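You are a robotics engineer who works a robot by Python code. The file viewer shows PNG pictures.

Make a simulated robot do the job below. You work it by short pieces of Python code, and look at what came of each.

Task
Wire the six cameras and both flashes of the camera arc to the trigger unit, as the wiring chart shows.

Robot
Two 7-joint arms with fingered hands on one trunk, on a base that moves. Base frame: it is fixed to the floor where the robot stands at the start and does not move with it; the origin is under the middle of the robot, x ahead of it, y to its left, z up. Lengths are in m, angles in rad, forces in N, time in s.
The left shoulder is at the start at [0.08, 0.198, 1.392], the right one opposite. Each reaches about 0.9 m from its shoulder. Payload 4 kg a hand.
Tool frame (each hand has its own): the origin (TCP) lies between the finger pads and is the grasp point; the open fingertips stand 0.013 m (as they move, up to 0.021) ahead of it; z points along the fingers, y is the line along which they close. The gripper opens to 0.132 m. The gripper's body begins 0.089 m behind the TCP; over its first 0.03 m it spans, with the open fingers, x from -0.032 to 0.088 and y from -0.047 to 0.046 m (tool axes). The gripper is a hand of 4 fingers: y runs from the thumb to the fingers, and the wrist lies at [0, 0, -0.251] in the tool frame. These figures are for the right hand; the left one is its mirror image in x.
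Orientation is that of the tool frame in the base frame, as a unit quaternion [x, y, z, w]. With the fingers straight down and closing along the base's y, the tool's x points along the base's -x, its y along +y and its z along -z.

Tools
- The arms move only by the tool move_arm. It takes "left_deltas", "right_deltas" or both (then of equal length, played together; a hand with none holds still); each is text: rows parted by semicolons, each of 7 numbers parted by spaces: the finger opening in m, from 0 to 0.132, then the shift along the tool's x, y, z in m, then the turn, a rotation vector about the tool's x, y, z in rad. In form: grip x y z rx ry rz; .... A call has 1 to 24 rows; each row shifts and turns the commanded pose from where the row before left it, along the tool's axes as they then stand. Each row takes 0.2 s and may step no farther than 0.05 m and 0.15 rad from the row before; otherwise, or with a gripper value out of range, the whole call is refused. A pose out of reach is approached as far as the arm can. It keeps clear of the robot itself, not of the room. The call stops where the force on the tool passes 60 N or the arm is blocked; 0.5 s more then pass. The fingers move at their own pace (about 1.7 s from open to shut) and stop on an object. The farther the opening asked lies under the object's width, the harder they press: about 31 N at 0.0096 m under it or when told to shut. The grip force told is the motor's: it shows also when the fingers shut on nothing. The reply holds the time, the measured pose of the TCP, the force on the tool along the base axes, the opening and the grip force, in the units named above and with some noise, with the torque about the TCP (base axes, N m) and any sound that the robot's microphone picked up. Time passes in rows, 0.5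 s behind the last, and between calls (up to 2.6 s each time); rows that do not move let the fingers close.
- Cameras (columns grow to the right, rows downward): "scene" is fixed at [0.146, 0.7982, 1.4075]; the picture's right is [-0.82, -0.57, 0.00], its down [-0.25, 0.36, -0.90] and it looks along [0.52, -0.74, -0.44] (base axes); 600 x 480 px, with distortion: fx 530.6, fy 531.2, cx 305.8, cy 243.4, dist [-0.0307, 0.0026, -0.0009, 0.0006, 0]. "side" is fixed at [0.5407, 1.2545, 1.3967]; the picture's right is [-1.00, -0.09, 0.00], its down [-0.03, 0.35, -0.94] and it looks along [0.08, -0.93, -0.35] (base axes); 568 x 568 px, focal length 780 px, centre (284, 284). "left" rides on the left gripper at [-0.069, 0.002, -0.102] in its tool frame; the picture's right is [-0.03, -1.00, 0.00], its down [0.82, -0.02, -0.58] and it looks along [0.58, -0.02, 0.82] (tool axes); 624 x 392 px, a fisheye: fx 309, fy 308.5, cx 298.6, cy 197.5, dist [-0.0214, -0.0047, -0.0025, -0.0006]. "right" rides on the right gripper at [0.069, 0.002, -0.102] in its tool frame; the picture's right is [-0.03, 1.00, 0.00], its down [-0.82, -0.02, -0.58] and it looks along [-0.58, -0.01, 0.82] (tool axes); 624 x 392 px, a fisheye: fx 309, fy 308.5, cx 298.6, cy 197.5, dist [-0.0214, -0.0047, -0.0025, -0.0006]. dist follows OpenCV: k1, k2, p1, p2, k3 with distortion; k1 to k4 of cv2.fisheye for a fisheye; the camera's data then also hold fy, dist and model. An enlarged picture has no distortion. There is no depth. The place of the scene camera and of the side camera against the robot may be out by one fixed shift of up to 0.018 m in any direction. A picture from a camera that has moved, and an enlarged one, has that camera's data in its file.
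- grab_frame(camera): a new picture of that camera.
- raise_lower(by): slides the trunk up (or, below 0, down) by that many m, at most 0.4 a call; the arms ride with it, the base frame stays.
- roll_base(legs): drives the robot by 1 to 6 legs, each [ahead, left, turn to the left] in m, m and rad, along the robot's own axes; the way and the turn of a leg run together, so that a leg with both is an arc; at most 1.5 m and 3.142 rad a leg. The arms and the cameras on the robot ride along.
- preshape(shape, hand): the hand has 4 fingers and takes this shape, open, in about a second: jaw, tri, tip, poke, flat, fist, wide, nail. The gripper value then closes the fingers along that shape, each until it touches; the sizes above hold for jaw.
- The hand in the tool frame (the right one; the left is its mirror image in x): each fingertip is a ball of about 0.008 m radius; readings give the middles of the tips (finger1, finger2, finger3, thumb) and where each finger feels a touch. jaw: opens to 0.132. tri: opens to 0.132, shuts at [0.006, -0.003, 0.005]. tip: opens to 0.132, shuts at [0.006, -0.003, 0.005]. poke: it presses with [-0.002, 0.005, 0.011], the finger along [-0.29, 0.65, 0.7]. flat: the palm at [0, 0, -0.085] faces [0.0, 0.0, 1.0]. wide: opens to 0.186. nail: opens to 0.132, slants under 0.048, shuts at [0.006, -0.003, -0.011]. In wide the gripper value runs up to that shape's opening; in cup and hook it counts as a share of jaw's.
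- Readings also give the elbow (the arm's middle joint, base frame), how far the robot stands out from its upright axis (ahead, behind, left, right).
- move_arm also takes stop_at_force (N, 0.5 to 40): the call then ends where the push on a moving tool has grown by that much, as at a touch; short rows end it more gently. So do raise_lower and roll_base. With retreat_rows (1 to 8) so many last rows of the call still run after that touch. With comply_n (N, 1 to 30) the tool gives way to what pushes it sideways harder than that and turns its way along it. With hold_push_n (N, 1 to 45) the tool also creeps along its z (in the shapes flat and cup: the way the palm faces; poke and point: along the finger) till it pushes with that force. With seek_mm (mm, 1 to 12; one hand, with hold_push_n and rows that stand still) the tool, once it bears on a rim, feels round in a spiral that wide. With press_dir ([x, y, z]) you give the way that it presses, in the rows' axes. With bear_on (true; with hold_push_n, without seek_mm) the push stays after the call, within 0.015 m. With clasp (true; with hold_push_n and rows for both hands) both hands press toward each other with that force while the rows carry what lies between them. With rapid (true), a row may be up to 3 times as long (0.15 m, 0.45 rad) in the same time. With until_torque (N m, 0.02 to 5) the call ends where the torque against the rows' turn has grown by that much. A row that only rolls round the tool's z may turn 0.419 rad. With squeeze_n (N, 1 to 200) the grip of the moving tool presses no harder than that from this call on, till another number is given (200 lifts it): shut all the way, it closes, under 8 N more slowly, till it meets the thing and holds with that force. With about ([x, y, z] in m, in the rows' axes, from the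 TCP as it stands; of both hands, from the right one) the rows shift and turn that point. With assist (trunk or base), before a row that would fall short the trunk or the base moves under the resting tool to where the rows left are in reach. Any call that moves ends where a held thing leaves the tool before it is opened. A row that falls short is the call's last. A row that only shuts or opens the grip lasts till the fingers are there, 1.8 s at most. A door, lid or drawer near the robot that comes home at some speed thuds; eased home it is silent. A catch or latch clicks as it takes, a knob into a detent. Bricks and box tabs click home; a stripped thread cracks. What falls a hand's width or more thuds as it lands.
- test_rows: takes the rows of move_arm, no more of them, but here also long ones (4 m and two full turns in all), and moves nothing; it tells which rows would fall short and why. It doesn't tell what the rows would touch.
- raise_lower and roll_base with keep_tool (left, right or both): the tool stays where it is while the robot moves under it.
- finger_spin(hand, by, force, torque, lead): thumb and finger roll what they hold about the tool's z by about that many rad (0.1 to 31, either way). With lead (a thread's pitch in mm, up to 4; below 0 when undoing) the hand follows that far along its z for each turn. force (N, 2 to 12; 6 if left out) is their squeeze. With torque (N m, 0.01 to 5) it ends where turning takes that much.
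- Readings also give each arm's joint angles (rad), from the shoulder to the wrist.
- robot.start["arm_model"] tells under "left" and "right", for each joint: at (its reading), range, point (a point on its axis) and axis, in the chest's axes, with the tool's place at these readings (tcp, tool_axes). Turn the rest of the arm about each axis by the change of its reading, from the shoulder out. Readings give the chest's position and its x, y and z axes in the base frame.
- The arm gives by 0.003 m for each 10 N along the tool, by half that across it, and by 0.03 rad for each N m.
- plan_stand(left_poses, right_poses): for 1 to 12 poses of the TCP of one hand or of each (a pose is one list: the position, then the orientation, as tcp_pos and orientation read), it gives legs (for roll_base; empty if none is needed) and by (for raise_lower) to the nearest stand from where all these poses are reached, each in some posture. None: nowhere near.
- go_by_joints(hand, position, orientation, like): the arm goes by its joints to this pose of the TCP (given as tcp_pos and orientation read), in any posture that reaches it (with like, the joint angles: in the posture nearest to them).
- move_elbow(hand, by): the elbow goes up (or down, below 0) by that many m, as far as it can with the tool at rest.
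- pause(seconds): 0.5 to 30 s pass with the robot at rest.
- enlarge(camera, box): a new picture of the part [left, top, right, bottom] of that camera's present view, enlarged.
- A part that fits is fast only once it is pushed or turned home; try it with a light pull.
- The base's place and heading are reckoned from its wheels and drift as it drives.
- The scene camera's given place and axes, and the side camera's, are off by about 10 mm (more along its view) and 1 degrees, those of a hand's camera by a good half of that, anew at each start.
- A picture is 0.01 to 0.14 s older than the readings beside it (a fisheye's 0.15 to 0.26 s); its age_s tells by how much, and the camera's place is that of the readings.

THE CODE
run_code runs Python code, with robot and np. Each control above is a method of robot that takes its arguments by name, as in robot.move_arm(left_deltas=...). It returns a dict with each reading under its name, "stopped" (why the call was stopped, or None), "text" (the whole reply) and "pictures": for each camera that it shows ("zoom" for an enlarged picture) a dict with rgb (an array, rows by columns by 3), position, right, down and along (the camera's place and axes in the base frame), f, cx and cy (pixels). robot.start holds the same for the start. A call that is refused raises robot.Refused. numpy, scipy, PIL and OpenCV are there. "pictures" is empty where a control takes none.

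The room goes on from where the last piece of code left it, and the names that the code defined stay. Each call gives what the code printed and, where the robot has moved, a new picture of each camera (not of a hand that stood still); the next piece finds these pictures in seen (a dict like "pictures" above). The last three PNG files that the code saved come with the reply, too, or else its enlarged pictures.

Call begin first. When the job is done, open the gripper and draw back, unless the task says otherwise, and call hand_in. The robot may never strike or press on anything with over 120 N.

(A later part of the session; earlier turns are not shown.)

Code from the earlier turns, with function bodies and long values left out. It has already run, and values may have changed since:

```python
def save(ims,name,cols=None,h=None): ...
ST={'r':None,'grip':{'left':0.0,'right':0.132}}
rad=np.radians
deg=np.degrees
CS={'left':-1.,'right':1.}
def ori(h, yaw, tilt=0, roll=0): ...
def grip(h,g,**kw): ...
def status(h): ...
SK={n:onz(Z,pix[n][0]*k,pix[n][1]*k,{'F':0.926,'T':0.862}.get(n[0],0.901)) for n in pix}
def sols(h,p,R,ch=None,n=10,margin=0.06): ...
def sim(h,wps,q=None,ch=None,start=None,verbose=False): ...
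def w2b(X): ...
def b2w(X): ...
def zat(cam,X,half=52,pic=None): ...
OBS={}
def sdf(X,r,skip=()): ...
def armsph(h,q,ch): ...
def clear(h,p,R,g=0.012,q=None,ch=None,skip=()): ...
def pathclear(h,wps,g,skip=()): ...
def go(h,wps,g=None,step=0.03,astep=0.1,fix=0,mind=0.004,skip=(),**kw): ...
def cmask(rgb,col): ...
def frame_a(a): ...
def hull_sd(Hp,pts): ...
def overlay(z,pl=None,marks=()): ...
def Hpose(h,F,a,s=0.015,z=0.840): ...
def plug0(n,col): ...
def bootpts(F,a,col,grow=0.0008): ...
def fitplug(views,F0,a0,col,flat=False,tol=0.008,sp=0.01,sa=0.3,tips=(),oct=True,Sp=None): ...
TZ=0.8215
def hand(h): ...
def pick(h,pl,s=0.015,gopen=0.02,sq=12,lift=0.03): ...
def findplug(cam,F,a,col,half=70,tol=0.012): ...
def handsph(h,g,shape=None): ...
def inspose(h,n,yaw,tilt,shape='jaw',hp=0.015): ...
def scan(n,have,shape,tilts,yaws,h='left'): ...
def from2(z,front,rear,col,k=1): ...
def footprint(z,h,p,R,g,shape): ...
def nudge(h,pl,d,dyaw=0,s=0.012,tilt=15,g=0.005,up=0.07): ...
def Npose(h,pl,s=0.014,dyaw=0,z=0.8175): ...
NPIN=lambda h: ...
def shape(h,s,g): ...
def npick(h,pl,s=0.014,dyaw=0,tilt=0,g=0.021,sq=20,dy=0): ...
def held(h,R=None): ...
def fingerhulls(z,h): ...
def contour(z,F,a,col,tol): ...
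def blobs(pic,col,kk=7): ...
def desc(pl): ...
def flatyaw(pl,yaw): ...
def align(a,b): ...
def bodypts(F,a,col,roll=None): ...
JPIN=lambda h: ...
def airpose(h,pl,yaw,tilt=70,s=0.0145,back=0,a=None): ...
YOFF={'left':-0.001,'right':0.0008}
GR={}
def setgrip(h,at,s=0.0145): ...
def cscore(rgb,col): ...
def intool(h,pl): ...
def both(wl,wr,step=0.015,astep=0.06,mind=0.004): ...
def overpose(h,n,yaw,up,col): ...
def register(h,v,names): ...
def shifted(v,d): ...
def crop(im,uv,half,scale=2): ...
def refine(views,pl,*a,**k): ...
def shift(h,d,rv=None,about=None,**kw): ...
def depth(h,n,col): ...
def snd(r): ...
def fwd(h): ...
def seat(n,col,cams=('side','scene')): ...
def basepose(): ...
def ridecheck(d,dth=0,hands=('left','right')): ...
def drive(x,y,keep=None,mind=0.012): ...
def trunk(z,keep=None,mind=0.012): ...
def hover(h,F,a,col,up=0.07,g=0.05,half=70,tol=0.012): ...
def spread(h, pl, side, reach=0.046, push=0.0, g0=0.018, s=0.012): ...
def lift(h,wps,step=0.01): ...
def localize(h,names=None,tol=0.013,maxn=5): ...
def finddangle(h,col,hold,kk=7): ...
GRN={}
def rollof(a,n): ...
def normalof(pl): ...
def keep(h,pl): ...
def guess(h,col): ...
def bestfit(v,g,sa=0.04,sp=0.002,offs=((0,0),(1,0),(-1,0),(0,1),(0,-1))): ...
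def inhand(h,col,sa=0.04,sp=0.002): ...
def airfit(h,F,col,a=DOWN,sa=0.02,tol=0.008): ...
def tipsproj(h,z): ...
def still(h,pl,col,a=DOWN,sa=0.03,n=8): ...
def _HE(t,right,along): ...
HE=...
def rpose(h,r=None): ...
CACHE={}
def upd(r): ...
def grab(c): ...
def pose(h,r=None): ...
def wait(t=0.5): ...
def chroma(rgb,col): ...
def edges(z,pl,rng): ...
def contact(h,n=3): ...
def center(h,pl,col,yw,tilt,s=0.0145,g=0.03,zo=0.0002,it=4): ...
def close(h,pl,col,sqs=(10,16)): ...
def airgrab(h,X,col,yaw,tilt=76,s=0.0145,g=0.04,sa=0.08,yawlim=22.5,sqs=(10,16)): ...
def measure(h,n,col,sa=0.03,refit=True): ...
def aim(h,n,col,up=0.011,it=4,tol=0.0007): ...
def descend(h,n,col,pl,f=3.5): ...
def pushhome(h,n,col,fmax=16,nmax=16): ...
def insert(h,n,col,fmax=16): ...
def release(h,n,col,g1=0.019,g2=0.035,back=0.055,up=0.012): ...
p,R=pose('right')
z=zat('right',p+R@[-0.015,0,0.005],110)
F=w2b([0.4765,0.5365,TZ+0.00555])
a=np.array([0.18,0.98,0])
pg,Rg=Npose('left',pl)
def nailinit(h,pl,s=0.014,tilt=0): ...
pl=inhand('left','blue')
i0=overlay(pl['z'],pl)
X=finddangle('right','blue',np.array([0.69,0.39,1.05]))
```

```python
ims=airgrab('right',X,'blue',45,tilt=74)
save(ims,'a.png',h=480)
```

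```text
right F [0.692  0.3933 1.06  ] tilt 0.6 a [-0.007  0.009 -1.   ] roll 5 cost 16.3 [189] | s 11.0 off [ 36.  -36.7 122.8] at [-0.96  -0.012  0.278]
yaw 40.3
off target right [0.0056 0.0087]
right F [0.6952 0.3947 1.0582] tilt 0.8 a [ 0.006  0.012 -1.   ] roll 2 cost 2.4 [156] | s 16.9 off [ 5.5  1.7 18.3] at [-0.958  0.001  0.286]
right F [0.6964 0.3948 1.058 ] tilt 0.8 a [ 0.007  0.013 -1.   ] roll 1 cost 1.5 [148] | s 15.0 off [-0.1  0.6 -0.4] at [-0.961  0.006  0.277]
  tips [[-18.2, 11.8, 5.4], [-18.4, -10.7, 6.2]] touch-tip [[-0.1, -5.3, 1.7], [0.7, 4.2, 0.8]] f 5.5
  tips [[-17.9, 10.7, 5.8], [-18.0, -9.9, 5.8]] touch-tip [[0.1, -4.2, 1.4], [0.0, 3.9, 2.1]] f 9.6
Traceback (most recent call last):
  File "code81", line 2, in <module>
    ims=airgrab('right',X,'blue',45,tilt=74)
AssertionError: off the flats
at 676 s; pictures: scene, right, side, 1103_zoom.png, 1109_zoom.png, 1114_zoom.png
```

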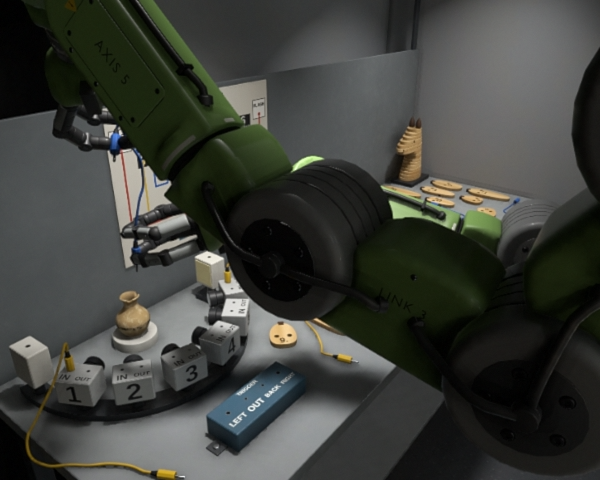

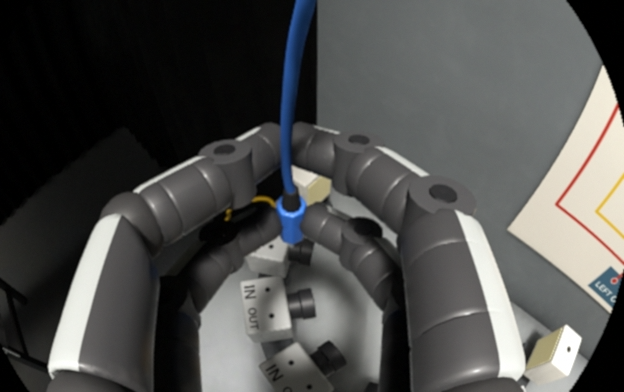

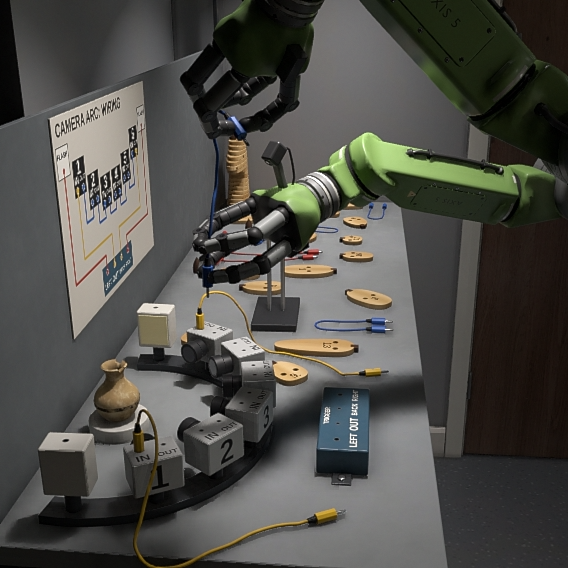

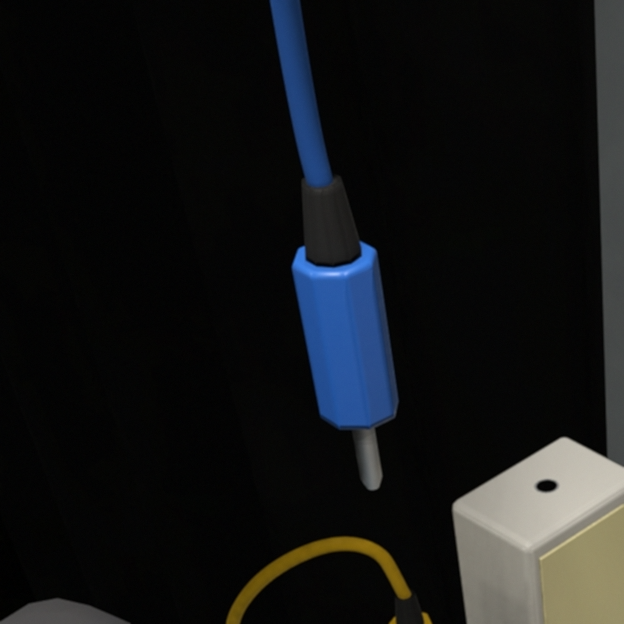

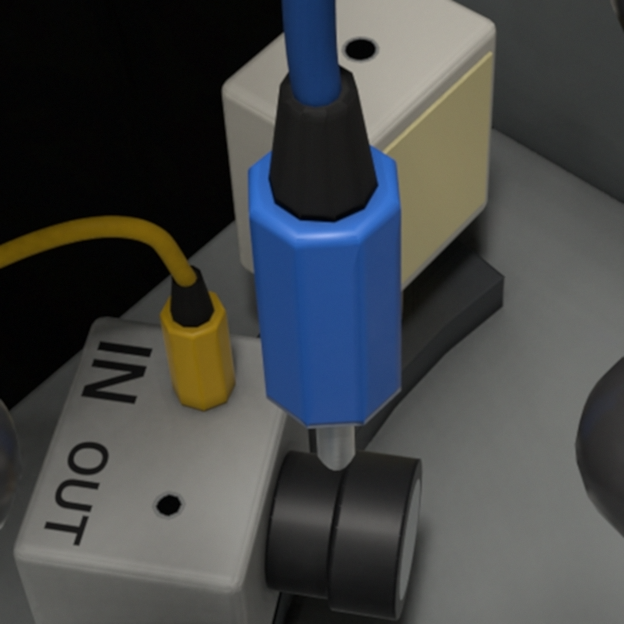

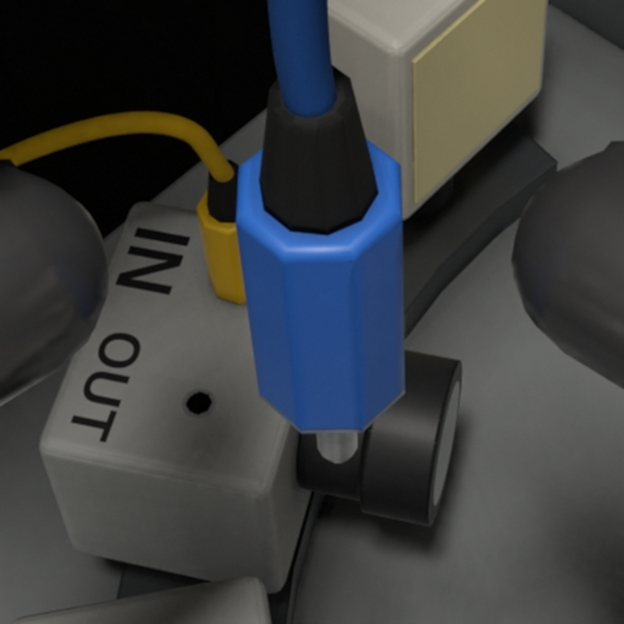

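```python
pl=inhand('right','blue'); i0=overlay(pl['z'],pl); p,R=pose('right'); yw=deg(np.arctan2(R[1,2],R[0,2]))
print('flat normal in tool',R.T@normalof(pl))
grip('right',0.03); wait(1.5)
pl=airfit('right',pl['F'],'blue',sa=0.03)
ZO={'left':0.0002,'right':-0.0013}
pl=center('right',pl,'blue',flatyaw(pl,yw),74,zo=ZO['right']); i1=overlay(pl['z'],pl)
try:
    pl=close('right',pl,'blue')
except AssertionError as e: print(e); pl=inhand('right','blue')
save([i0,i1,overlay(pl['z'],pl)],'a.png',h=480)
```

```text
right F [0.6988 0.3987 1.0577] tilt 4.6 a [ 0.014  0.079 -0.997] roll 18 cost 37.8 [104] | s 15.6 off [1.1 0.2 3.1] at [-0.945 -0.038  0.325]
   good 79
flat normal in tool [-0.3018  0.4856 -0.8205]
right F [0.6971 0.3973 1.0576] tilt 5.9 a [-0.009  0.103 -0.995] roll 20 cost 59.3 [139] | s 15.6 off [0.3 0.5 1.1] at [-0.943 -0.071  0.324]
right F [0.6959 0.3977 1.0571] tilt 6.3 a [ 0.005  0.11  -0.994] roll 21 cost 2.6 [148] | s 13.2 off [-0.3 -0.3 -1. ] at [-0.956  0.     0.294]
  tips [[-17.8, 13.5, 4.3], [-17.7, -10.3, 4.8]] touch-tip [[-0.1, -6.7, 0.1], [0.1, 6.3, 0.2]] f 5.1
  tips [[-18.0, 11.7, 5.1], [-17.7, -10.3, 4.8]] touch-tip [[-0.4, -4.9, -0.2], [-0.3, 5.6, -0.3]] f 10.2
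  tips [[-18.0, 11.7, 5.1], [-18.7, -8.7, 5.0]] touch-tip [[0.0, -4.7, -0.1], [0.6, 5.1, -0.0]] f 15.3
right F [0.6967 0.3968 1.057 ] tilt 6.8 a [ 0.001  0.118 -0.993] roll 20 cost 25.8 [125] | s 13.1 off [-0.2  1.  -0.7] at [-0.956 -0.009  0.293]
   good 106
at 690 s; pictures: scene, right, side, a.png
```

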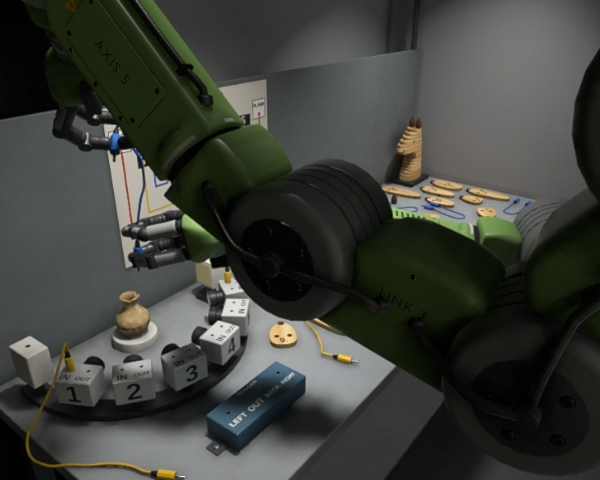

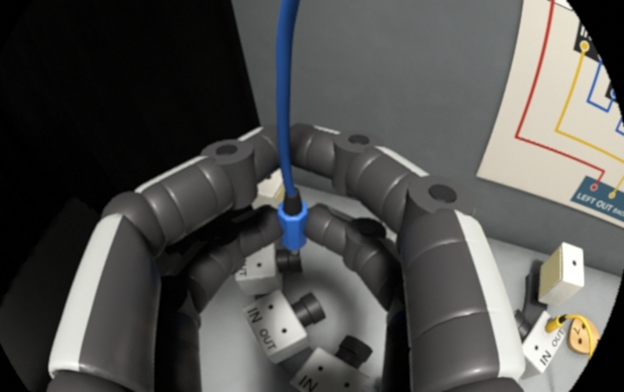

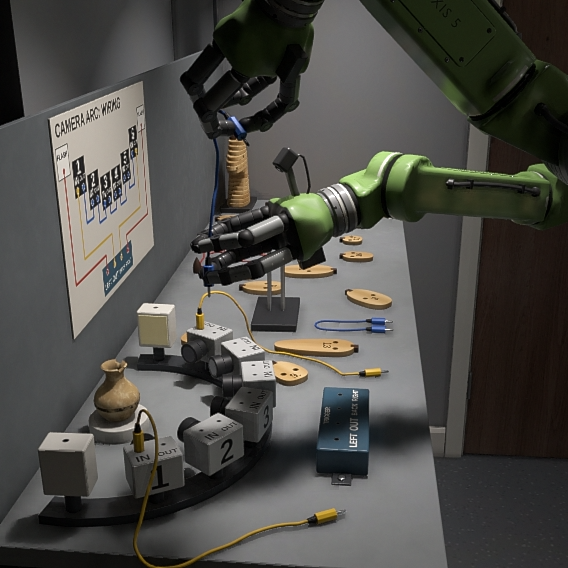

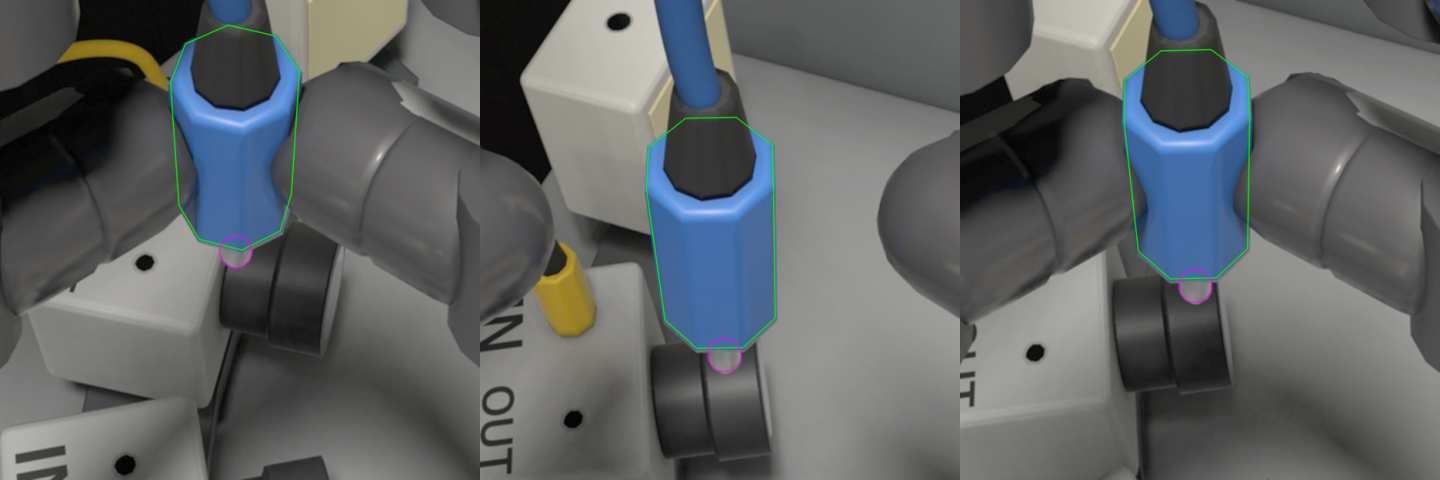

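```python
def center_(h,pl,col,yw,tilt,s=0.0145,g=0.03,zo=None,it=4,_c=center): return _c(h,pl,col,yw,tilt,s,g,ZO[h] if zo is None else zo,it)
center=center_
localize('right',maxn=3)
for y in [10,20,30,40,50]:
    p,R=overpose('right','1O',y,-0.014,'blue'); print(y,clear('right',p,R,0.019,skip=('cam1',)),[q.round(2).tolist() for q in sols('right',p,R) if q[5]<0])
```

```text
localize ['1O', '2I', '2O', '3I'] shift mm [ 0.9 -1.8  0. ] rot 0.05 res 0.59 total rot 0.64
10 (0.009, 'boot1I', 26) [[-0.69, 0.66, 0.15, 0.39, -1.47, -0.58, -2.77]]
20 (0.0122, 'boot1I', 26) [[-0.61, 0.48, 0.43, 0.29, -1.7, -0.31, -2.77]]
30 (0.0133, 'lens1', 13) [[-0.53, 0.43, 0.4, 0.43, -2.03, -0.03, -2.67], [-0.53, 0.45, 0.3, 0.55, -0.67, -0.04, 2.26]]
40 (0.0105, 'boot1I', 39) [[-0.45, 0.46, 0.43, 0.33, 1.83, -0.26, -0.21]]
50 (0.0078, 'boot1I', 39) [[-0.37, 0.62, 0.17, 0.45, 1.72, -0.54, -0.03]]
at 690 s; pictures: 1155_zoom.png, 1156_zoom.png, 1157_zoom.png
```

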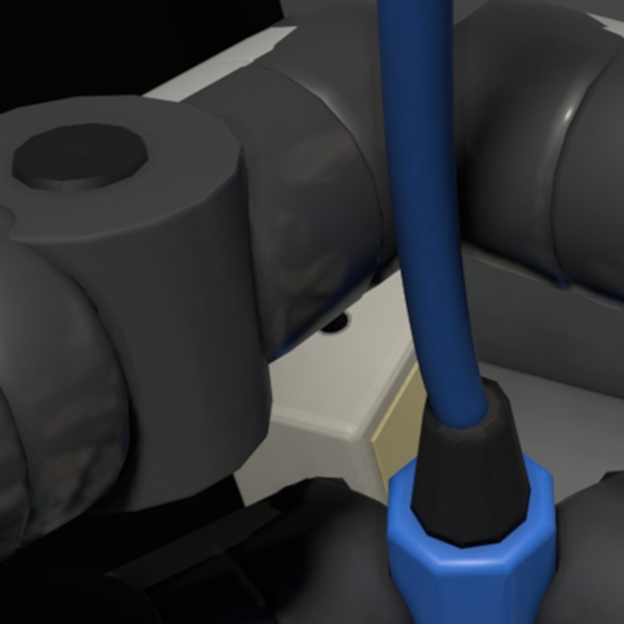

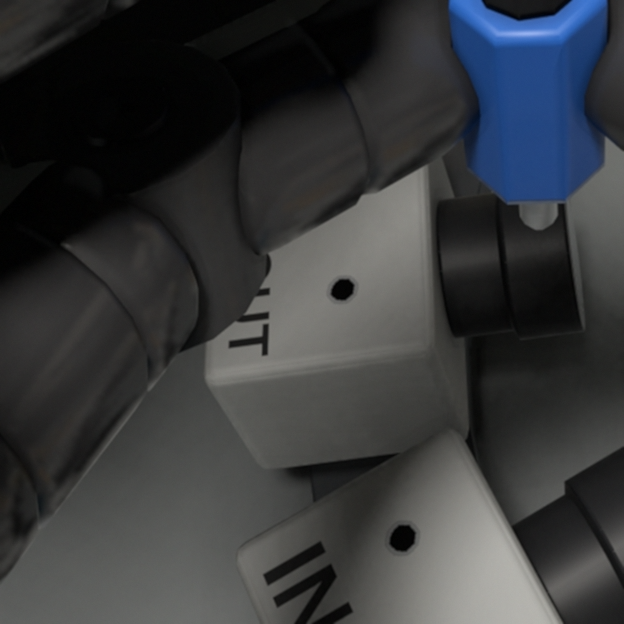

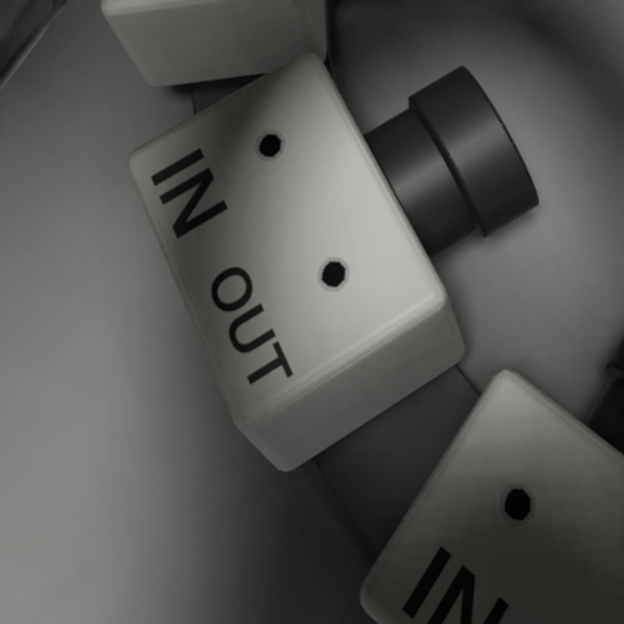

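```python
pR,RR=overpose('right','1O',50,0.013,'blue')
both([([0.70,0.49,1.17],ori('left',-50,40)),([0.705,0.53,1.10],ori('left',-50,40))],[(pR+[-0.015,-0.025,0.05],RR),(pR,RR)])
trunk(1.31,keep='both'); status('left'); status('right')
ok,im=insert('right','1O','blue'); print(ok)
save([im,zat('side',SK['1O']+[0,0,0.04],70)],'a.png',h=480)
```

```text
chest [0.0267, 0.3005, 1.3414] None
left p [0.704, 0.5283, 1.1036] q [0.29, 0.391, 0.939, 0.75, 1.393, -2.145, 1.367] F [0.6, 0.1, -0.4] w 0.0006 19.5 elbow [0.3227, 0.5687, 1.1796] chest [0.0267, 0.3005, 1.3414]
right p [0.7394, 0.4802, 0.9607] q [-0.372, 0.433, 0.318, 0.759, 1.234, -0.614, 0.552] F [0.2, -0.5, -1.1] w 0.0027 15.6 elbow [0.3026, 0.1832, 1.093] chest [0.0267, 0.3005, 1.3414]
right F [0.7417 0.4784 0.9277] tilt 0.1 a [ 0.002  0.002 -1.   ] roll 39 cost 25.3 [124] | s 12.9 off [-0.3  1.  -0.9] at [-0.956 -0.01   0.294]
  reg [-0.7  1.4  0.3] tip-socket mm [ 0.8  0.1 14.8] tilt 0.1
  reg [-0.9  1.6  0.3] tip-socket mm [-0.9  0.3 11.6] tilt 0.2
  reg [0.2 1.4 0.6] tip-socket mm [ 0.7 -0.2 11.4] tilt 0.1
  reg [0.1 1.4 0.6] tip-socket mm [ 0.7 -0.2 11.4] tilt 0.1
STOPPED stopped in row 16 (right hand): the force on the tool changed by as much as was asked; the commanded pose now lies on the row's line, as far along as the tool got
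  tip [ 1.3  1.2 -7.3] F [0.3, -0.3, 0.0] []
  push [(np.float64(-0.1), ''), (np.float64(2.4), ''), (np.float64(3.2), ''), (np.float64(4.2), ''), (np.float64(5.1), ''), (np.float64(6.7), ''), (np.float64(8.2), ''), (np.float64(9.2), ''), (np.float64(10.2), ''), (np.float64(9.1), 'snap'), (np.float64(8.8), ''), (np.float64(10.0), '')] tip [  1.6   0.8 -17.7] F [-0.99  0.64  9.96]
  back [np.float64(6.9), np.float64(2.4), np.float64(0.2), np.float64(-0.1), np.float64(-3.2)] tip [ -0.3  -0.6 -16.4] []
right w 0.0026 f 16.3 tips [[-0.0184, 0.0119, 0.0051], [-0.0179, -0.0094, 0.0049]] touch [None, [-0.0178, 0.0067, 0.0047], [-0.0182, -0.0038, 0.0051], None] F [3.72, 1.47, -3.19]
True
at 717 s; pictures: scene, right, left, side, a.png
```

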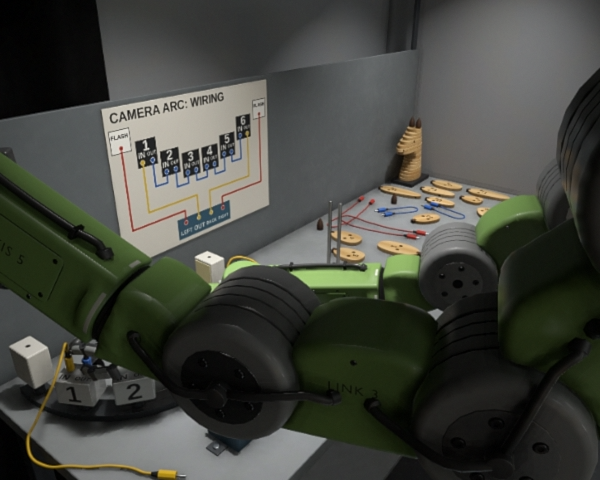

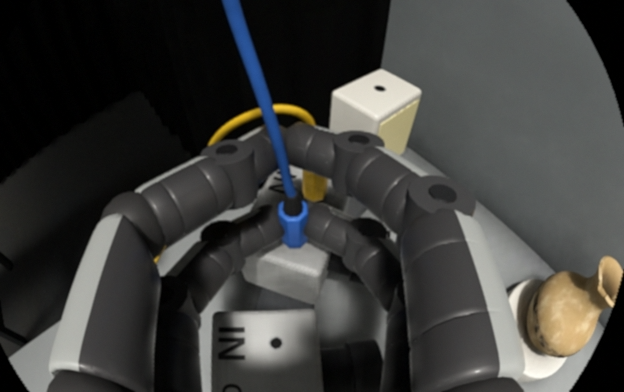

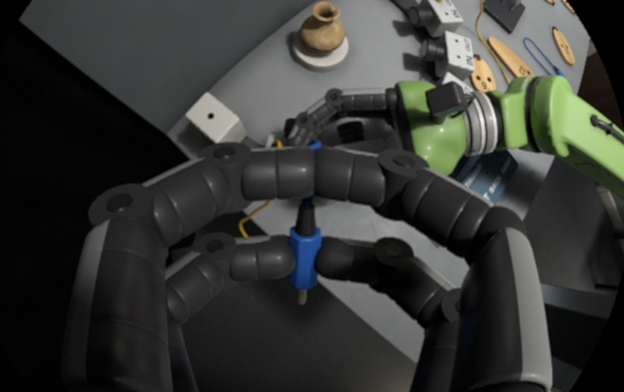

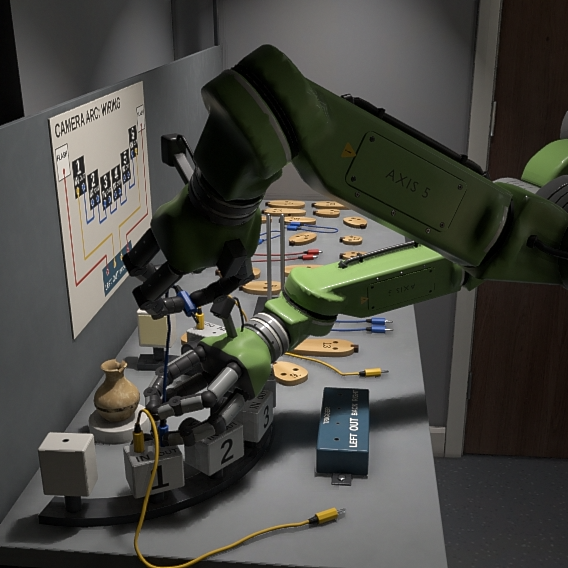

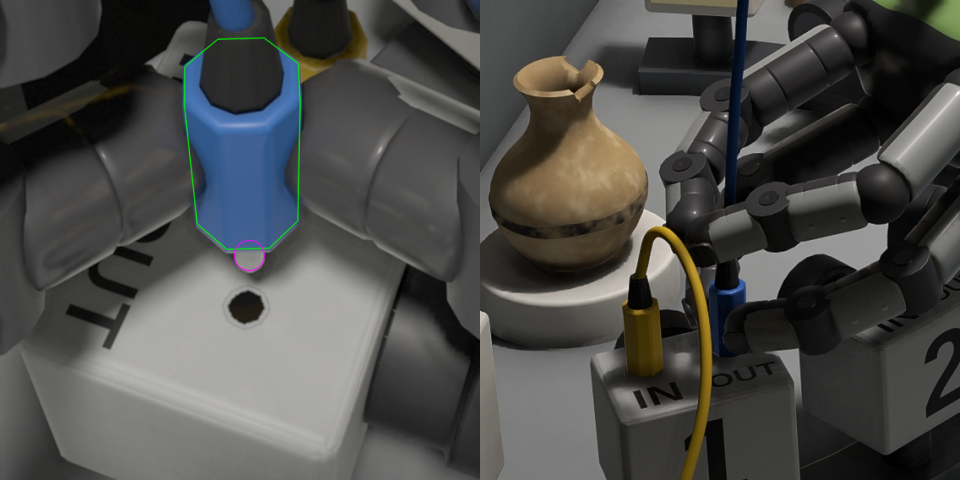

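```python
import inspect
status('right'); status('left')
release('right','1O','blue')
status('right')
ims=seat('1O','blue')
pl=inhand('left','blue')
print({k:v for k,v in pl.items() if k!='z'})
ims.append(overlay(pl['z'],pl))
save(ims,'a.png',h=500)
```

```text
right p [0.7399, 0.4802, 0.9298] q [-0.374, 0.506, 0.185, 0.726, 1.374, -0.569, 0.365] F [2.8, 0.9, -2.4] w 0.0026 15.9 elbow [0.3047, 0.1823, 1.0869] chest [0.0275, 0.3001, 1.3404]
left p [0.7028, 0.5291, 1.1028] q [0.29, 0.387, 0.942, 0.752, 1.395, -2.147, 1.368] F [-0.6, 0.1, 0.1] w 0.0006 20.2 elbow [0.3273, 0.5675, 1.1817] chest [0.0275, 0.3001, 1.3404]
  released [-0.9, -0.4, -0.6] []
right p [0.7027, 0.4385, 0.9456] q [-0.321, 0.199, 0.414, 0.949, 1.222, -0.696, 0.613] F [-0.9, -0.4, -0.6] w 0.0337 0.1 elbow [0.2538, 0.1531, 1.0588] chest [0.0265, 0.3001, 1.3403]
left F [0.6833 0.5541 1.0919] tilt 57.8 a [-0.542  0.65  -0.532] roll 44 cost 48.3 [118] | s 13.5 off [ 0.  -0.1  0.2] at [ 0.99   0.009 -0.14 ]
   good 85
{'F': array([0.6833, 0.5541, 1.0919]), 'a': array([-0.5422,  0.6503, -0.5321]), 'roll': np.float64(-0.012867078395532857), 'col': 'blue', 'tip': array([0.6758, 0.5631, 1.0846]), 'cost': np.float64(48.30667540508106), 'n': [118], 'good': 85, 'Ft': array([ 0.0314, -0.0007, -0.0127]), 'at': array([ 0.9902,  0.0092, -0.1395]), 's': np.float64(0.013478792456759892), 'off': array([ 0.    , -0.0001,  0.0002])}
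at 724 s; pictures: scene, right, side, a.png
```

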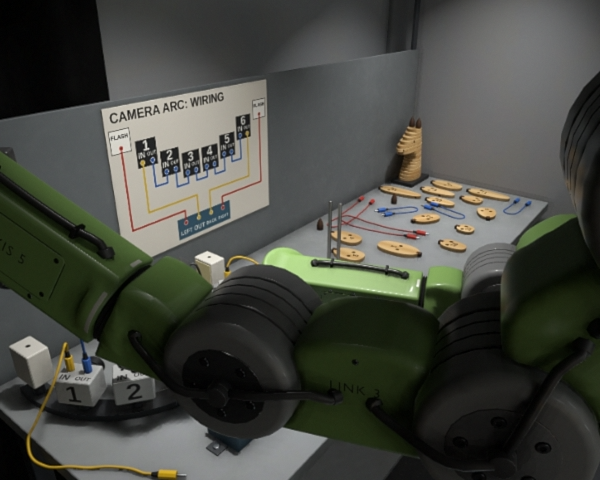

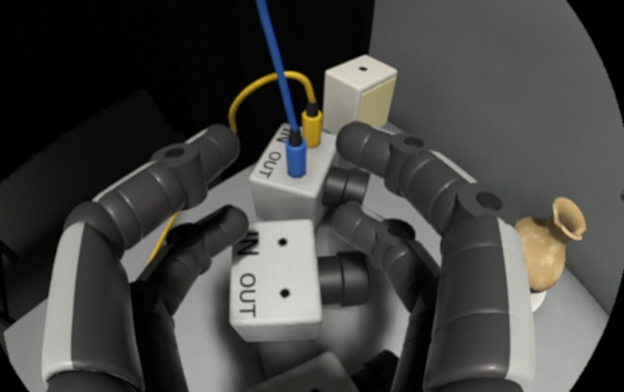

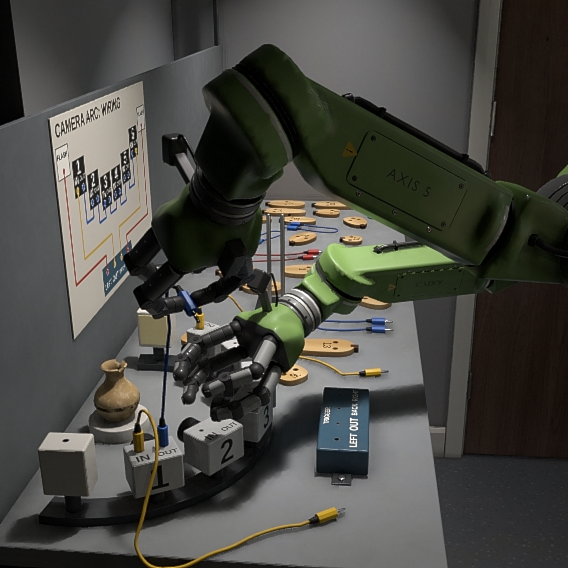

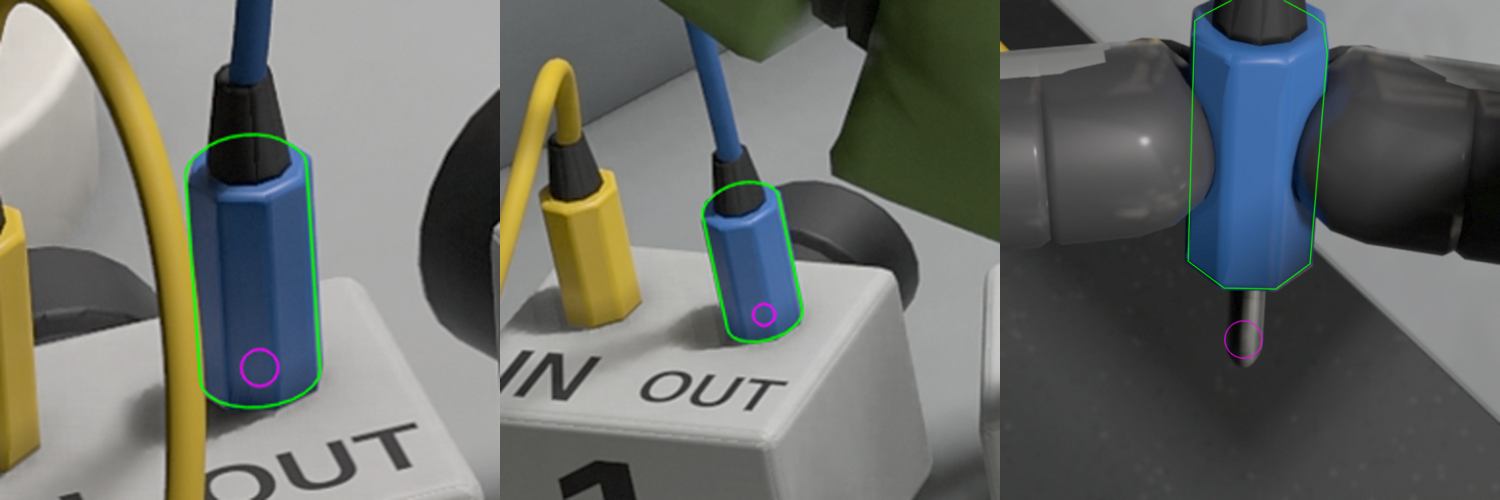

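```python
keep('left',pl)
p,R=pose('right')
go('right',[(p+[-0.03,-0.05,0.03],R),(np.array([0.60,0.20,1.05]),ori('right',40,65))],g=0.04)
status('right')
G0=GR['left']
print(G0, SK['2I'])
pin=G0[0]-G0[1]*0.0135
for az in (-8,-4,0,4,8,12):
    at=np.array([np.cos(rad(az)),0.009,np.sin(rad(az))]); at/=np.linalg.norm(at)
    GR['left']=(pin+at*0.0135,at)
    for yaw in (-50,-40,-30,-20,-10):
        p,R=overpose('left','2I',yaw,0.0,'blue')[:2]
        ss=sols('left',p,R)
        q=None
        print(az,yaw,p.round(3),clear('left',p,R,0.003),len(ss))
GR['left']=G0
```

```text
right p [0.596, 0.1987, 1.0524] q [0.173, -0.482, 0.941, 1.567, 1.23, -1.438, 1.176] F [-0.3, -0.3, -0.4] w 0.0389 0.1 elbow [0.1356, 0.0993, 1.0558] chest [0.0258, 0.2985, 1.3422]
(array([ 0.0314, -0.0007, -0.0127]), array([ 0.9902,  0.0092, -0.1395])) [0.7029 0.4472 0.8993]
-8 -50 [0.709 0.442 0.946] (-0.0009, 'plug1O', 17) 2
-8 -40 [0.71  0.443 0.946] (0.0035, 'plug1O', 17) 2
-8 -30 [0.711 0.444 0.946] (0.0089, 'plug1O', 17) 2
-8 -20 [0.711 0.445 0.946] (0.0147, 'plug1O', 17) 2
-8 -10 [0.711 0.447 0.946] (0.0174, 'cam2', 6) 1
-4 -50 [0.71  0.441 0.945] (-0.0009, 'plug1O', 17) 2
-4 -40 [0.711 0.442 0.945] (0.0036, 'plug1O', 17) 2
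-4 -30 [0.712 0.443 0.945] (0.0089, 'plug1O', 17) 2
-4 -20 [0.712 0.445 0.945] (0.0148, 'plug1O', 17) 2
-4 -10 [0.712 0.447 0.945] (0.0187, 'cam2', 6) 2
0 -50 [0.711 0.44  0.945] (-0.0008, 'plug1O', 17) 2
0 -40 [0.712 0.441 0.945] (0.0037, 'plug1O', 17) 2
0 -30 [0.713 0.443 0.945] (0.009, 'plug1O', 17) 2
0 -20 [0.713 0.444 0.945] (0.0148, 'plug1O', 17) 2
0 -10 [0.714 0.446 0.945] (0.0194, 'cam2', 14) 2
4 -50 [0.711 0.439 0.944] (-0.0007, 'plug1O', 17) 2
4 -40 [0.713 0.44  0.944] (0.0037, 'plug1O', 17) 2
4 -30 [0.714 0.442 0.944] (0.009, 'plug1O', 17) 2
4 -20 [0.715 0.444 0.944] (0.0148, 'plug1O', 17) 2
4 -10 [0.715 0.446 0.944] (0.0194, 'cam2', 13) 2
8 -50 [0.712 0.438 0.943] (-0.0006, 'plug1O', 17) 2
8 -40 [0.714 0.439 0.943] (0.0037, 'plug1O', 17) 2
8 -30 [0.715 0.441 0.943] (0.009, 'plug1O', 17) 2
8 -20 [0.716 0.444 0.943] (0.0148, 'plug1O', 17) 2
8 -10 [0.716 0.446 0.943] (0.0194, 'cam2', 13) 4
12 -50 [0.713 0.437 0.942] (-0.0005, 'plug1O', 17) 2
12 -40 [0.715 0.439 0.942] (0.0038, 'plug1O', 17) 2
12 -30 [0.716 0.441 0.942] (0.009, 'plug1O', 17) 2
12 -20 [0.717 0.443 0.942] (0.0148, 'plug1O', 17) 3
12 -10 [0.717 0.446 0.942] (0.0194, 'cam2', 13) 4
at 730 s; pictures: scene, right, side
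```

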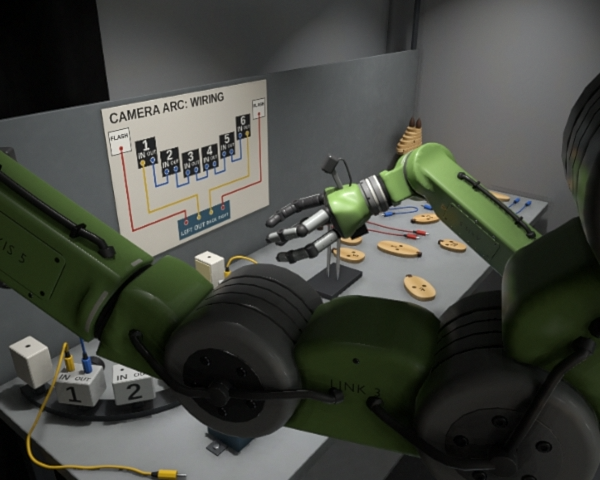

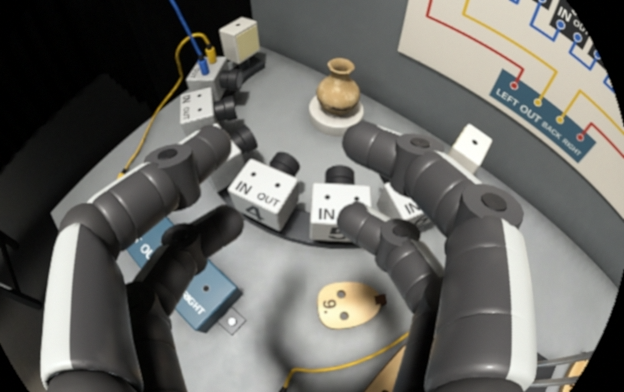

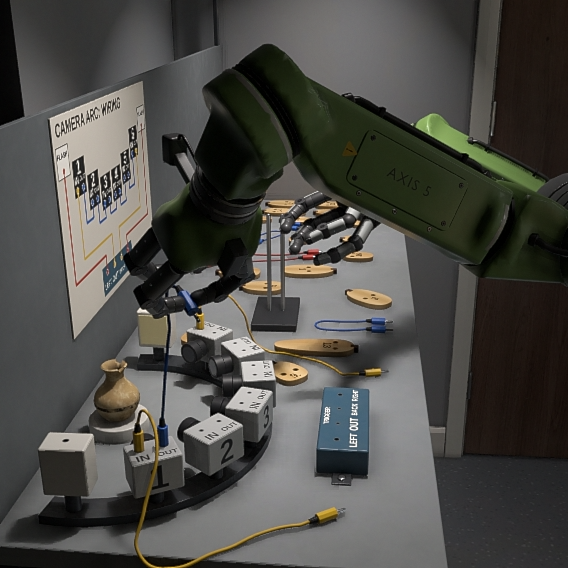

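```python
for az in (-8,0,8):
    at=np.array([np.cos(rad(az)),0.009,np.sin(rad(az))]); at/=np.linalg.norm(at)
    GR['left']=(pin+at*0.0135,at)
    for yaw in (-40,-30,-20,-10):
        p,R=overpose('left','2I',yaw,-0.0138,'blue')[:2]
        w=sim('left',[(p+[0,0,0.04],R),(p,R)])
        q=w[2][-1]
        print(az,yaw,p.round(3),clear('left',p,R,0.003),clear('left',p,R,0.003,q=q),w[:2],q.round(2), 'wrist',(p+R@[0,0,-0.251]).round(3))
GR['left']=G0
print(handsph('left',0.003,'nail').round(3))
print(OBS if not isinstance(OBS,dict) else {k:v for k,v in list(OBS.items())[:40]})
```

```text
4 0.931] (0.0056, 'cam2', 13) (0.0056, 'cam2', 13) (np.float64(0.0), np.float64(0.31)) [ 0.07  0.09  0.11  1.2   2.05 -0.54 -0.24] wrist [0.478 0.53  0.931]
0 -10 [0.714 0.446 0.931] (0.0056, 'cam2', 13) (0.0056, 'cam2', 13) (np.float64(0.0), np.float64(0.48)) [-0.03  0.16 -0.11  1.39  2.38 -0.24 -0.69] wrist [0.467 0.49  0.931]
8 -40 [0.714 0.439 0.929] (0.0032, 'plug1O', 17) (0.0032, 'plug1O', 17) (np.float64(0.0), np.float64(0.19)) [ 0.22  0.16  0.35  0.91  1.8  -1.08  0.21] wrist [0.523 0.599 0.964]
8 -30 [0.715 0.441 0.929] (0.0056, 'cam2', 13) (0.0056, 'cam2', 13) (np.float64(0.0), np.float64(0.19)) [ 0.16  0.05  0.35  1.07  1.69 -0.8   0.22] wrist [0.5   0.566 0.964]
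8 -20 [0.716 0.444 0.929] (0.0056, 'cam2', 13) (0.0056, 'cam2', 13) (np.float64(0.0), np.float64(0.2)) [ 0.07 -0.    0.28  1.21  1.53 -0.5   0.26] wrist [0.482 0.529 0.964]
8 -10 [0.716 0.446 0.929] (0.0056, 'cam2', 13) (0.0056, 'cam2', 13) (np.float64(0.0), np.float64(0.21)) [-0.04 -0.01  0.21  1.31  1.11 -0.2   0.56] wrist [0.471 0.489 0.964]
[[ 0.018 -0.012 -0.011  0.008]
 [ 0.018 -0.018 -0.012  0.008]
 [ 0.018 -0.024 -0.012  0.008]
 [ 0.018 -0.029 -0.013  0.008]
 [ 0.018 -0.035 -0.014  0.008]
 [ 0.018 -0.038 -0.022  0.008]
 [ 0.018 -0.042 -0.03   0.008]
 [ 0.018 -0.045 -0.037  0.008]
 [ 0.018 -0.048 -0.045  0.008]
 [ 0.018 -0.045 -0.053  0.008]
 [ 0.018 -0.043 -0.061  0.008]
 [ 0.018 -0.04  -0.069  0.008]
 [ 0.018 -0.038 -0.077  0.008]
 [ 0.018  0.012 -0.011  0.008]
 [ 0.018  0.018 -0.012  0.008]
 [ 0.018  0.024 -0.012  0.008]
 [ 0.018  0.029 -0.013  0.008]
 [ 0.018  0.035 -0.014  0.008]
 [ 0.018  0.038 -0.022  0.008]
 [ 0.018  0.042 -0.03   0.008]
 [ 0.018  0.045 -0.037  0.008]
 [ 0.018  0.048 -0.045  0.008]
 [ 0.018  0.045 -0.053  0.008]
 [ 0.018  0.043 -0.061  0.008]
 [ 0.018  0.04  -0.069  0.008]
 [ 0.018  0.038 -0.077  0.008]
 [-0.018 -0.012 -0.011  0.008]
 [-0.018 -0.018 -0.012  0.008]
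 [-0.018 -0.024 -0.012  0.008]
 [-0.018 -0.029 -0.013  0.008]
 [-0.018 -0.035 -0.014  0.008]
 [-0.018 -0.038 -0.022  0.008]
 [-0.018 -0.042 -0.03   0.008]
 [-0.018 -0.045 -0.037  0.008]
 [-0.018 -0.048 -0.045  0.008]
 [-0.018 -0.045 -0.053  0.008]
 [-0.018 -0.043 -0.061  0.008]
 [-0.018 -0.04  -0.069  0.008]
 [-0.018 -0.038 -0.077  0.008]
 [-0.018  0.012 -0.011  0.008]
 [-0.018  0.018 -0.012  0.008]
 [-0.018  0.024 -0.012  0.008]
 [-0.018  0.029 -0.013  0.008]
 [-0.018  0.035 -0.014  0.008]
 [-0.018  0.038 -0.022  0.008]
 [-0.018  0.042 -0.03   0.008]
 [-0.018  0.045 -0.037  0.008]
 [-0.018  0.048 -0.045  0.008]
 [-0.018  0.045 -0.053  0.008]
 [-0.018  0.043 -0.061  0.008]
 [-0.018  0.04  -0.069  0.008]
 [-0.018  0.038 -0.077  0.008]
 [ 0.016 -0.031 -0.103  0.017]
 [ 0.016 -0.031 -0.122  0.017]
 [ 0.016  0.    -0.103  0.017]
 [ 0.016  0.    -0.122  0.017]
 [ 0.016  0.031 -0.103  0.017]
 [ 0.016  0.031 -0.122  0.017]
 [-0.016 -0.031 -0.103  0.017]
 [-0.016 -0.031 -0.122  0.017]
 [-0.016  0.    -0.103  0.017]
 [-0.016  0.    -0.122  0.017]
 [-0.016  0.031 -0.103  0.017]
 [-0.016  0.031 -0.122  0.017]
 [ 0.039  0.    -0.106  0.01 ]
 [ 0.039  0.    -0.115  0.01 ]
 [ 0.039  0.    -0.124  0.01 ]
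 [-0.073  0.    -0.112  0.019]
 [-0.05   0.    -0.115  0.012]
 [ 0.     0.    -0.15   0.031]
 [ 0.     0.    -0.18   0.033]
 [ 0.     0.    -0.21   0.042]
 [ 0.     0.    -0.25   0.05 ]]
{'table': (array([ 0.655, -0.165,  0.79 ]), array([0.25, 0.76, 0.03]), array([[ 0.9996,  0.027 ,  0.    ],
       [-0.027 ,  0.9996, -0.    ],
       [-0.    ,  0.    ,  1.    ]])), 'wall': (array([ 0.958, -0.165,  1.05 ]), array([0.05, 0.8 , 0.3 ]), array([[ 0.9996,  0.027 ,  0.    ],
       [-0.027 ,  0.9996, -0.    ],
       [-0.    ,  0.    ,  1.    ]])), 'rods': (array([ 0.666, -0.04 ,  0.92 ]), array([0.025, 0.018, 0.11 ]), array([[1., 0., 0.],
       [0., 1., 0.],
       [0., 0., 1.]])), 'rodbase': (array([ 0.665, -0.035,  0.826]), array([0.04 , 0.06 , 0.008]), array([[1., 0., 0.],
       [0., 1., 0.],
       [0., 0., 1.]])), 'vase': (array([0.84 , 0.328, 0.87 ]), array([0.04, 0.04, 0.07]), array([[1., 0., 0.],
       [0., 1., 0.],
       [0., 0., 1.]])), 'horse': (array([ 0.84, -0.83,  0.95]), array([0.07, 0.09, 0.15]), array([[1., 0., 0.],
       [0., 1., 0.],
       [0., 0., 1.]])), 'cone1': (array([ 0.853, -0.289,  0.84 ]), array([0.01, 0.01, 0.02]), array([[1., 0., 0.],
       [0., 1., 0.],
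       [0., 0., 1.]])), 'cone2': (array([ 0.783, -0.586,  0.84 ]), array([0.01, 0.01, 0.02]), array([[1., 0., 0.],
       [0., 1., 0.],
       [0., 0., 1.]])), 'cam1': (array([0.7535, 0.4954, 0.8593]), array([0.0215, 0.0285, 0.04  ]), array([[ 0.4756,  0.8796,  0.    ],
       [-0.8796,  0.4756, -0.    ],
       [-0.    ,  0.    ,  1.    ]])), 'lens1': (array([0.7697, 0.4655, 0.8753]), array([0.014, 0.016, 0.016]), array([[ 0.4756,  0.8796,  0.    ],
       [-0.8796,  0.4756, -0.    ],
       [-0.    ,  0.    ,  1.    ]])), 'cam2': (array([0.6931, 0.4439, 0.8593]), array([0.0215, 0.0285, 0.04  ]), array([[ 0.7925,  0.6098,  0.    ],
       [-0.6098,  0.7925, -0.    ],
       [-0.    ,  0.    ,  1.    ]])), 'lens2': (array([0.72  , 0.4232, 0.8753]), array([0.014, 0.016, 0.016]), array([[ 0.7925,  0.6098,  0.    ],
       [-0.6098,  0.7925, -0.    ],
       [-0.    ,  0.    ,  1.    ]])), 'cam3': (array([0.6587, 0.3722, 0.8593]), array([0.0215, 0.0285, 0.04  ]), array([[ 0.9716,  0.2366,  0.    ],
       [-0.2366,  0.9716, -0.    ],
       [-0.    ,  0.    ,  1.    ]])), 'lens3': (array([0.6918, 0.3641, 0.8753]), array([0.014, 0.016, 0.016]), array([[ 0.9716,  0.2366,  0.    ],
       [-0.2366,  0.9716, -0.    ],
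       [-0.    ,  0.    ,  1.    ]])), 'cam4': (array([0.6565, 0.2928, 0.8593]), array([0.0215, 0.0285, 0.04  ]), array([[ 0.9835, -0.1809,  0.    ],
       [ 0.1809,  0.9835,  0.    ],
       [ 0.    ,  0.    ,  1.    ]])), 'lens4': (array([0.69  , 0.2989, 0.8753]), array([0.014, 0.016, 0.016]), array([[ 0.9835, -0.1809,  0.    ],
       [ 0.1809,  0.9835,  0.    ],
       [ 0.    ,  0.    ,  1.    ]])), 'cam5': (array([0.6867, 0.2195, 0.8593]), array([0.0215, 0.0285, 0.04  ]), array([[ 0.826 , -0.5637,  0.    ],
       [ 0.5637,  0.826 ,  0.    ],
       [ 0.    ,  0.    ,  1.    ]])), 'lens5': (array([0.7148, 0.2387, 0.8753]), array([0.014, 0.016, 0.016]), array([[ 0.826 , -0.5637,  0.    ],
       [ 0.5637,  0.826 ,  0.    ],
       [ 0.    ,  0.    ,  1.    ]])), 'cam6': (array([0.7442, 0.165 , 0.8592]), array([0.0215, 0.0285, 0.04  ]), array([[ 0.523 , -0.8523,  0.    ],
       [ 0.8523,  0.523 ,  0.    ],
       [ 0.    ,  0.    ,  1.    ]])), 'lens6': (array([0.7619, 0.194 , 0.8752]), array([0.014, 0.016, 0.016]), array([[ 0.523 , -0.8523,  0.    ],
       [ 0.8523,  0.523 ,  0.    ],
       [ 0.    ,  0.    ,  1.    ]])), 'flFL': (array([0.8431, 0.5175, 0.8713]), array([0.026, 0.018, 0.05 ]), array([[1., 0., 0.],
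       [0., 1., 0.],
       [0., 0., 1.]])), 'flFR': (array([0.8321, 0.1385, 0.8711]), array([0.026, 0.018, 0.05 ]), array([[1., 0., 0.],
       [0., 1., 0.],
       [0., 0., 1.]])), 'trig': (array([0.5413, 0.3356, 0.8385]), array([0.032, 0.08 , 0.019]), array([[ 0.9996,  0.027 ,  0.    ],
       [-0.027 ,  0.9996, -0.    ],
       [-0.    ,  0.    ,  1.    ]])), 'plug6O': (array([0.7592, 0.1629, 0.9112]), array([0.0055, 0.0055, 0.012 ]), array([[1., 0., 0.],
       [0., 1., 0.],
       [0., 0., 1.]])), 'boot6O': (array([0.7592, 0.1629, 0.9292]), array([0.003, 0.003, 0.008]), array([[1., 0., 0.],
       [0., 1., 0.],
       [0., 0., 1.]])), 'plug1I': (array([0.7687, 0.4968, 0.9112]), array([0.0055, 0.0055, 0.012 ]), array([[1., 0., 0.],
       [0., 1., 0.],
       [0., 0., 1.]])), 'boot1I': (array([0.7687, 0.4968, 0.9292]), array([0.003, 0.003, 0.008]), array([[1., 0., 0.],
       [0., 1., 0.],
       [0., 0., 1.]])), 'plug1O': (array([0.744 , 0.4835, 0.9114]), array([0.0055, 0.0055, 0.012 ]), array([[1., 0., 0.],
       [0., 1., 0.],
       [0., 0., 1.]])), 'boot1O': (array([0.744 , 0.4835, 0.9294]), array([0.003, 0.003, 0.008]), array([[1., 0., 0.],
       [0., 1., 0.],
       [0., 0., 1.]]))}
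at 730 s; pictures: none, as the robot has not moved
```

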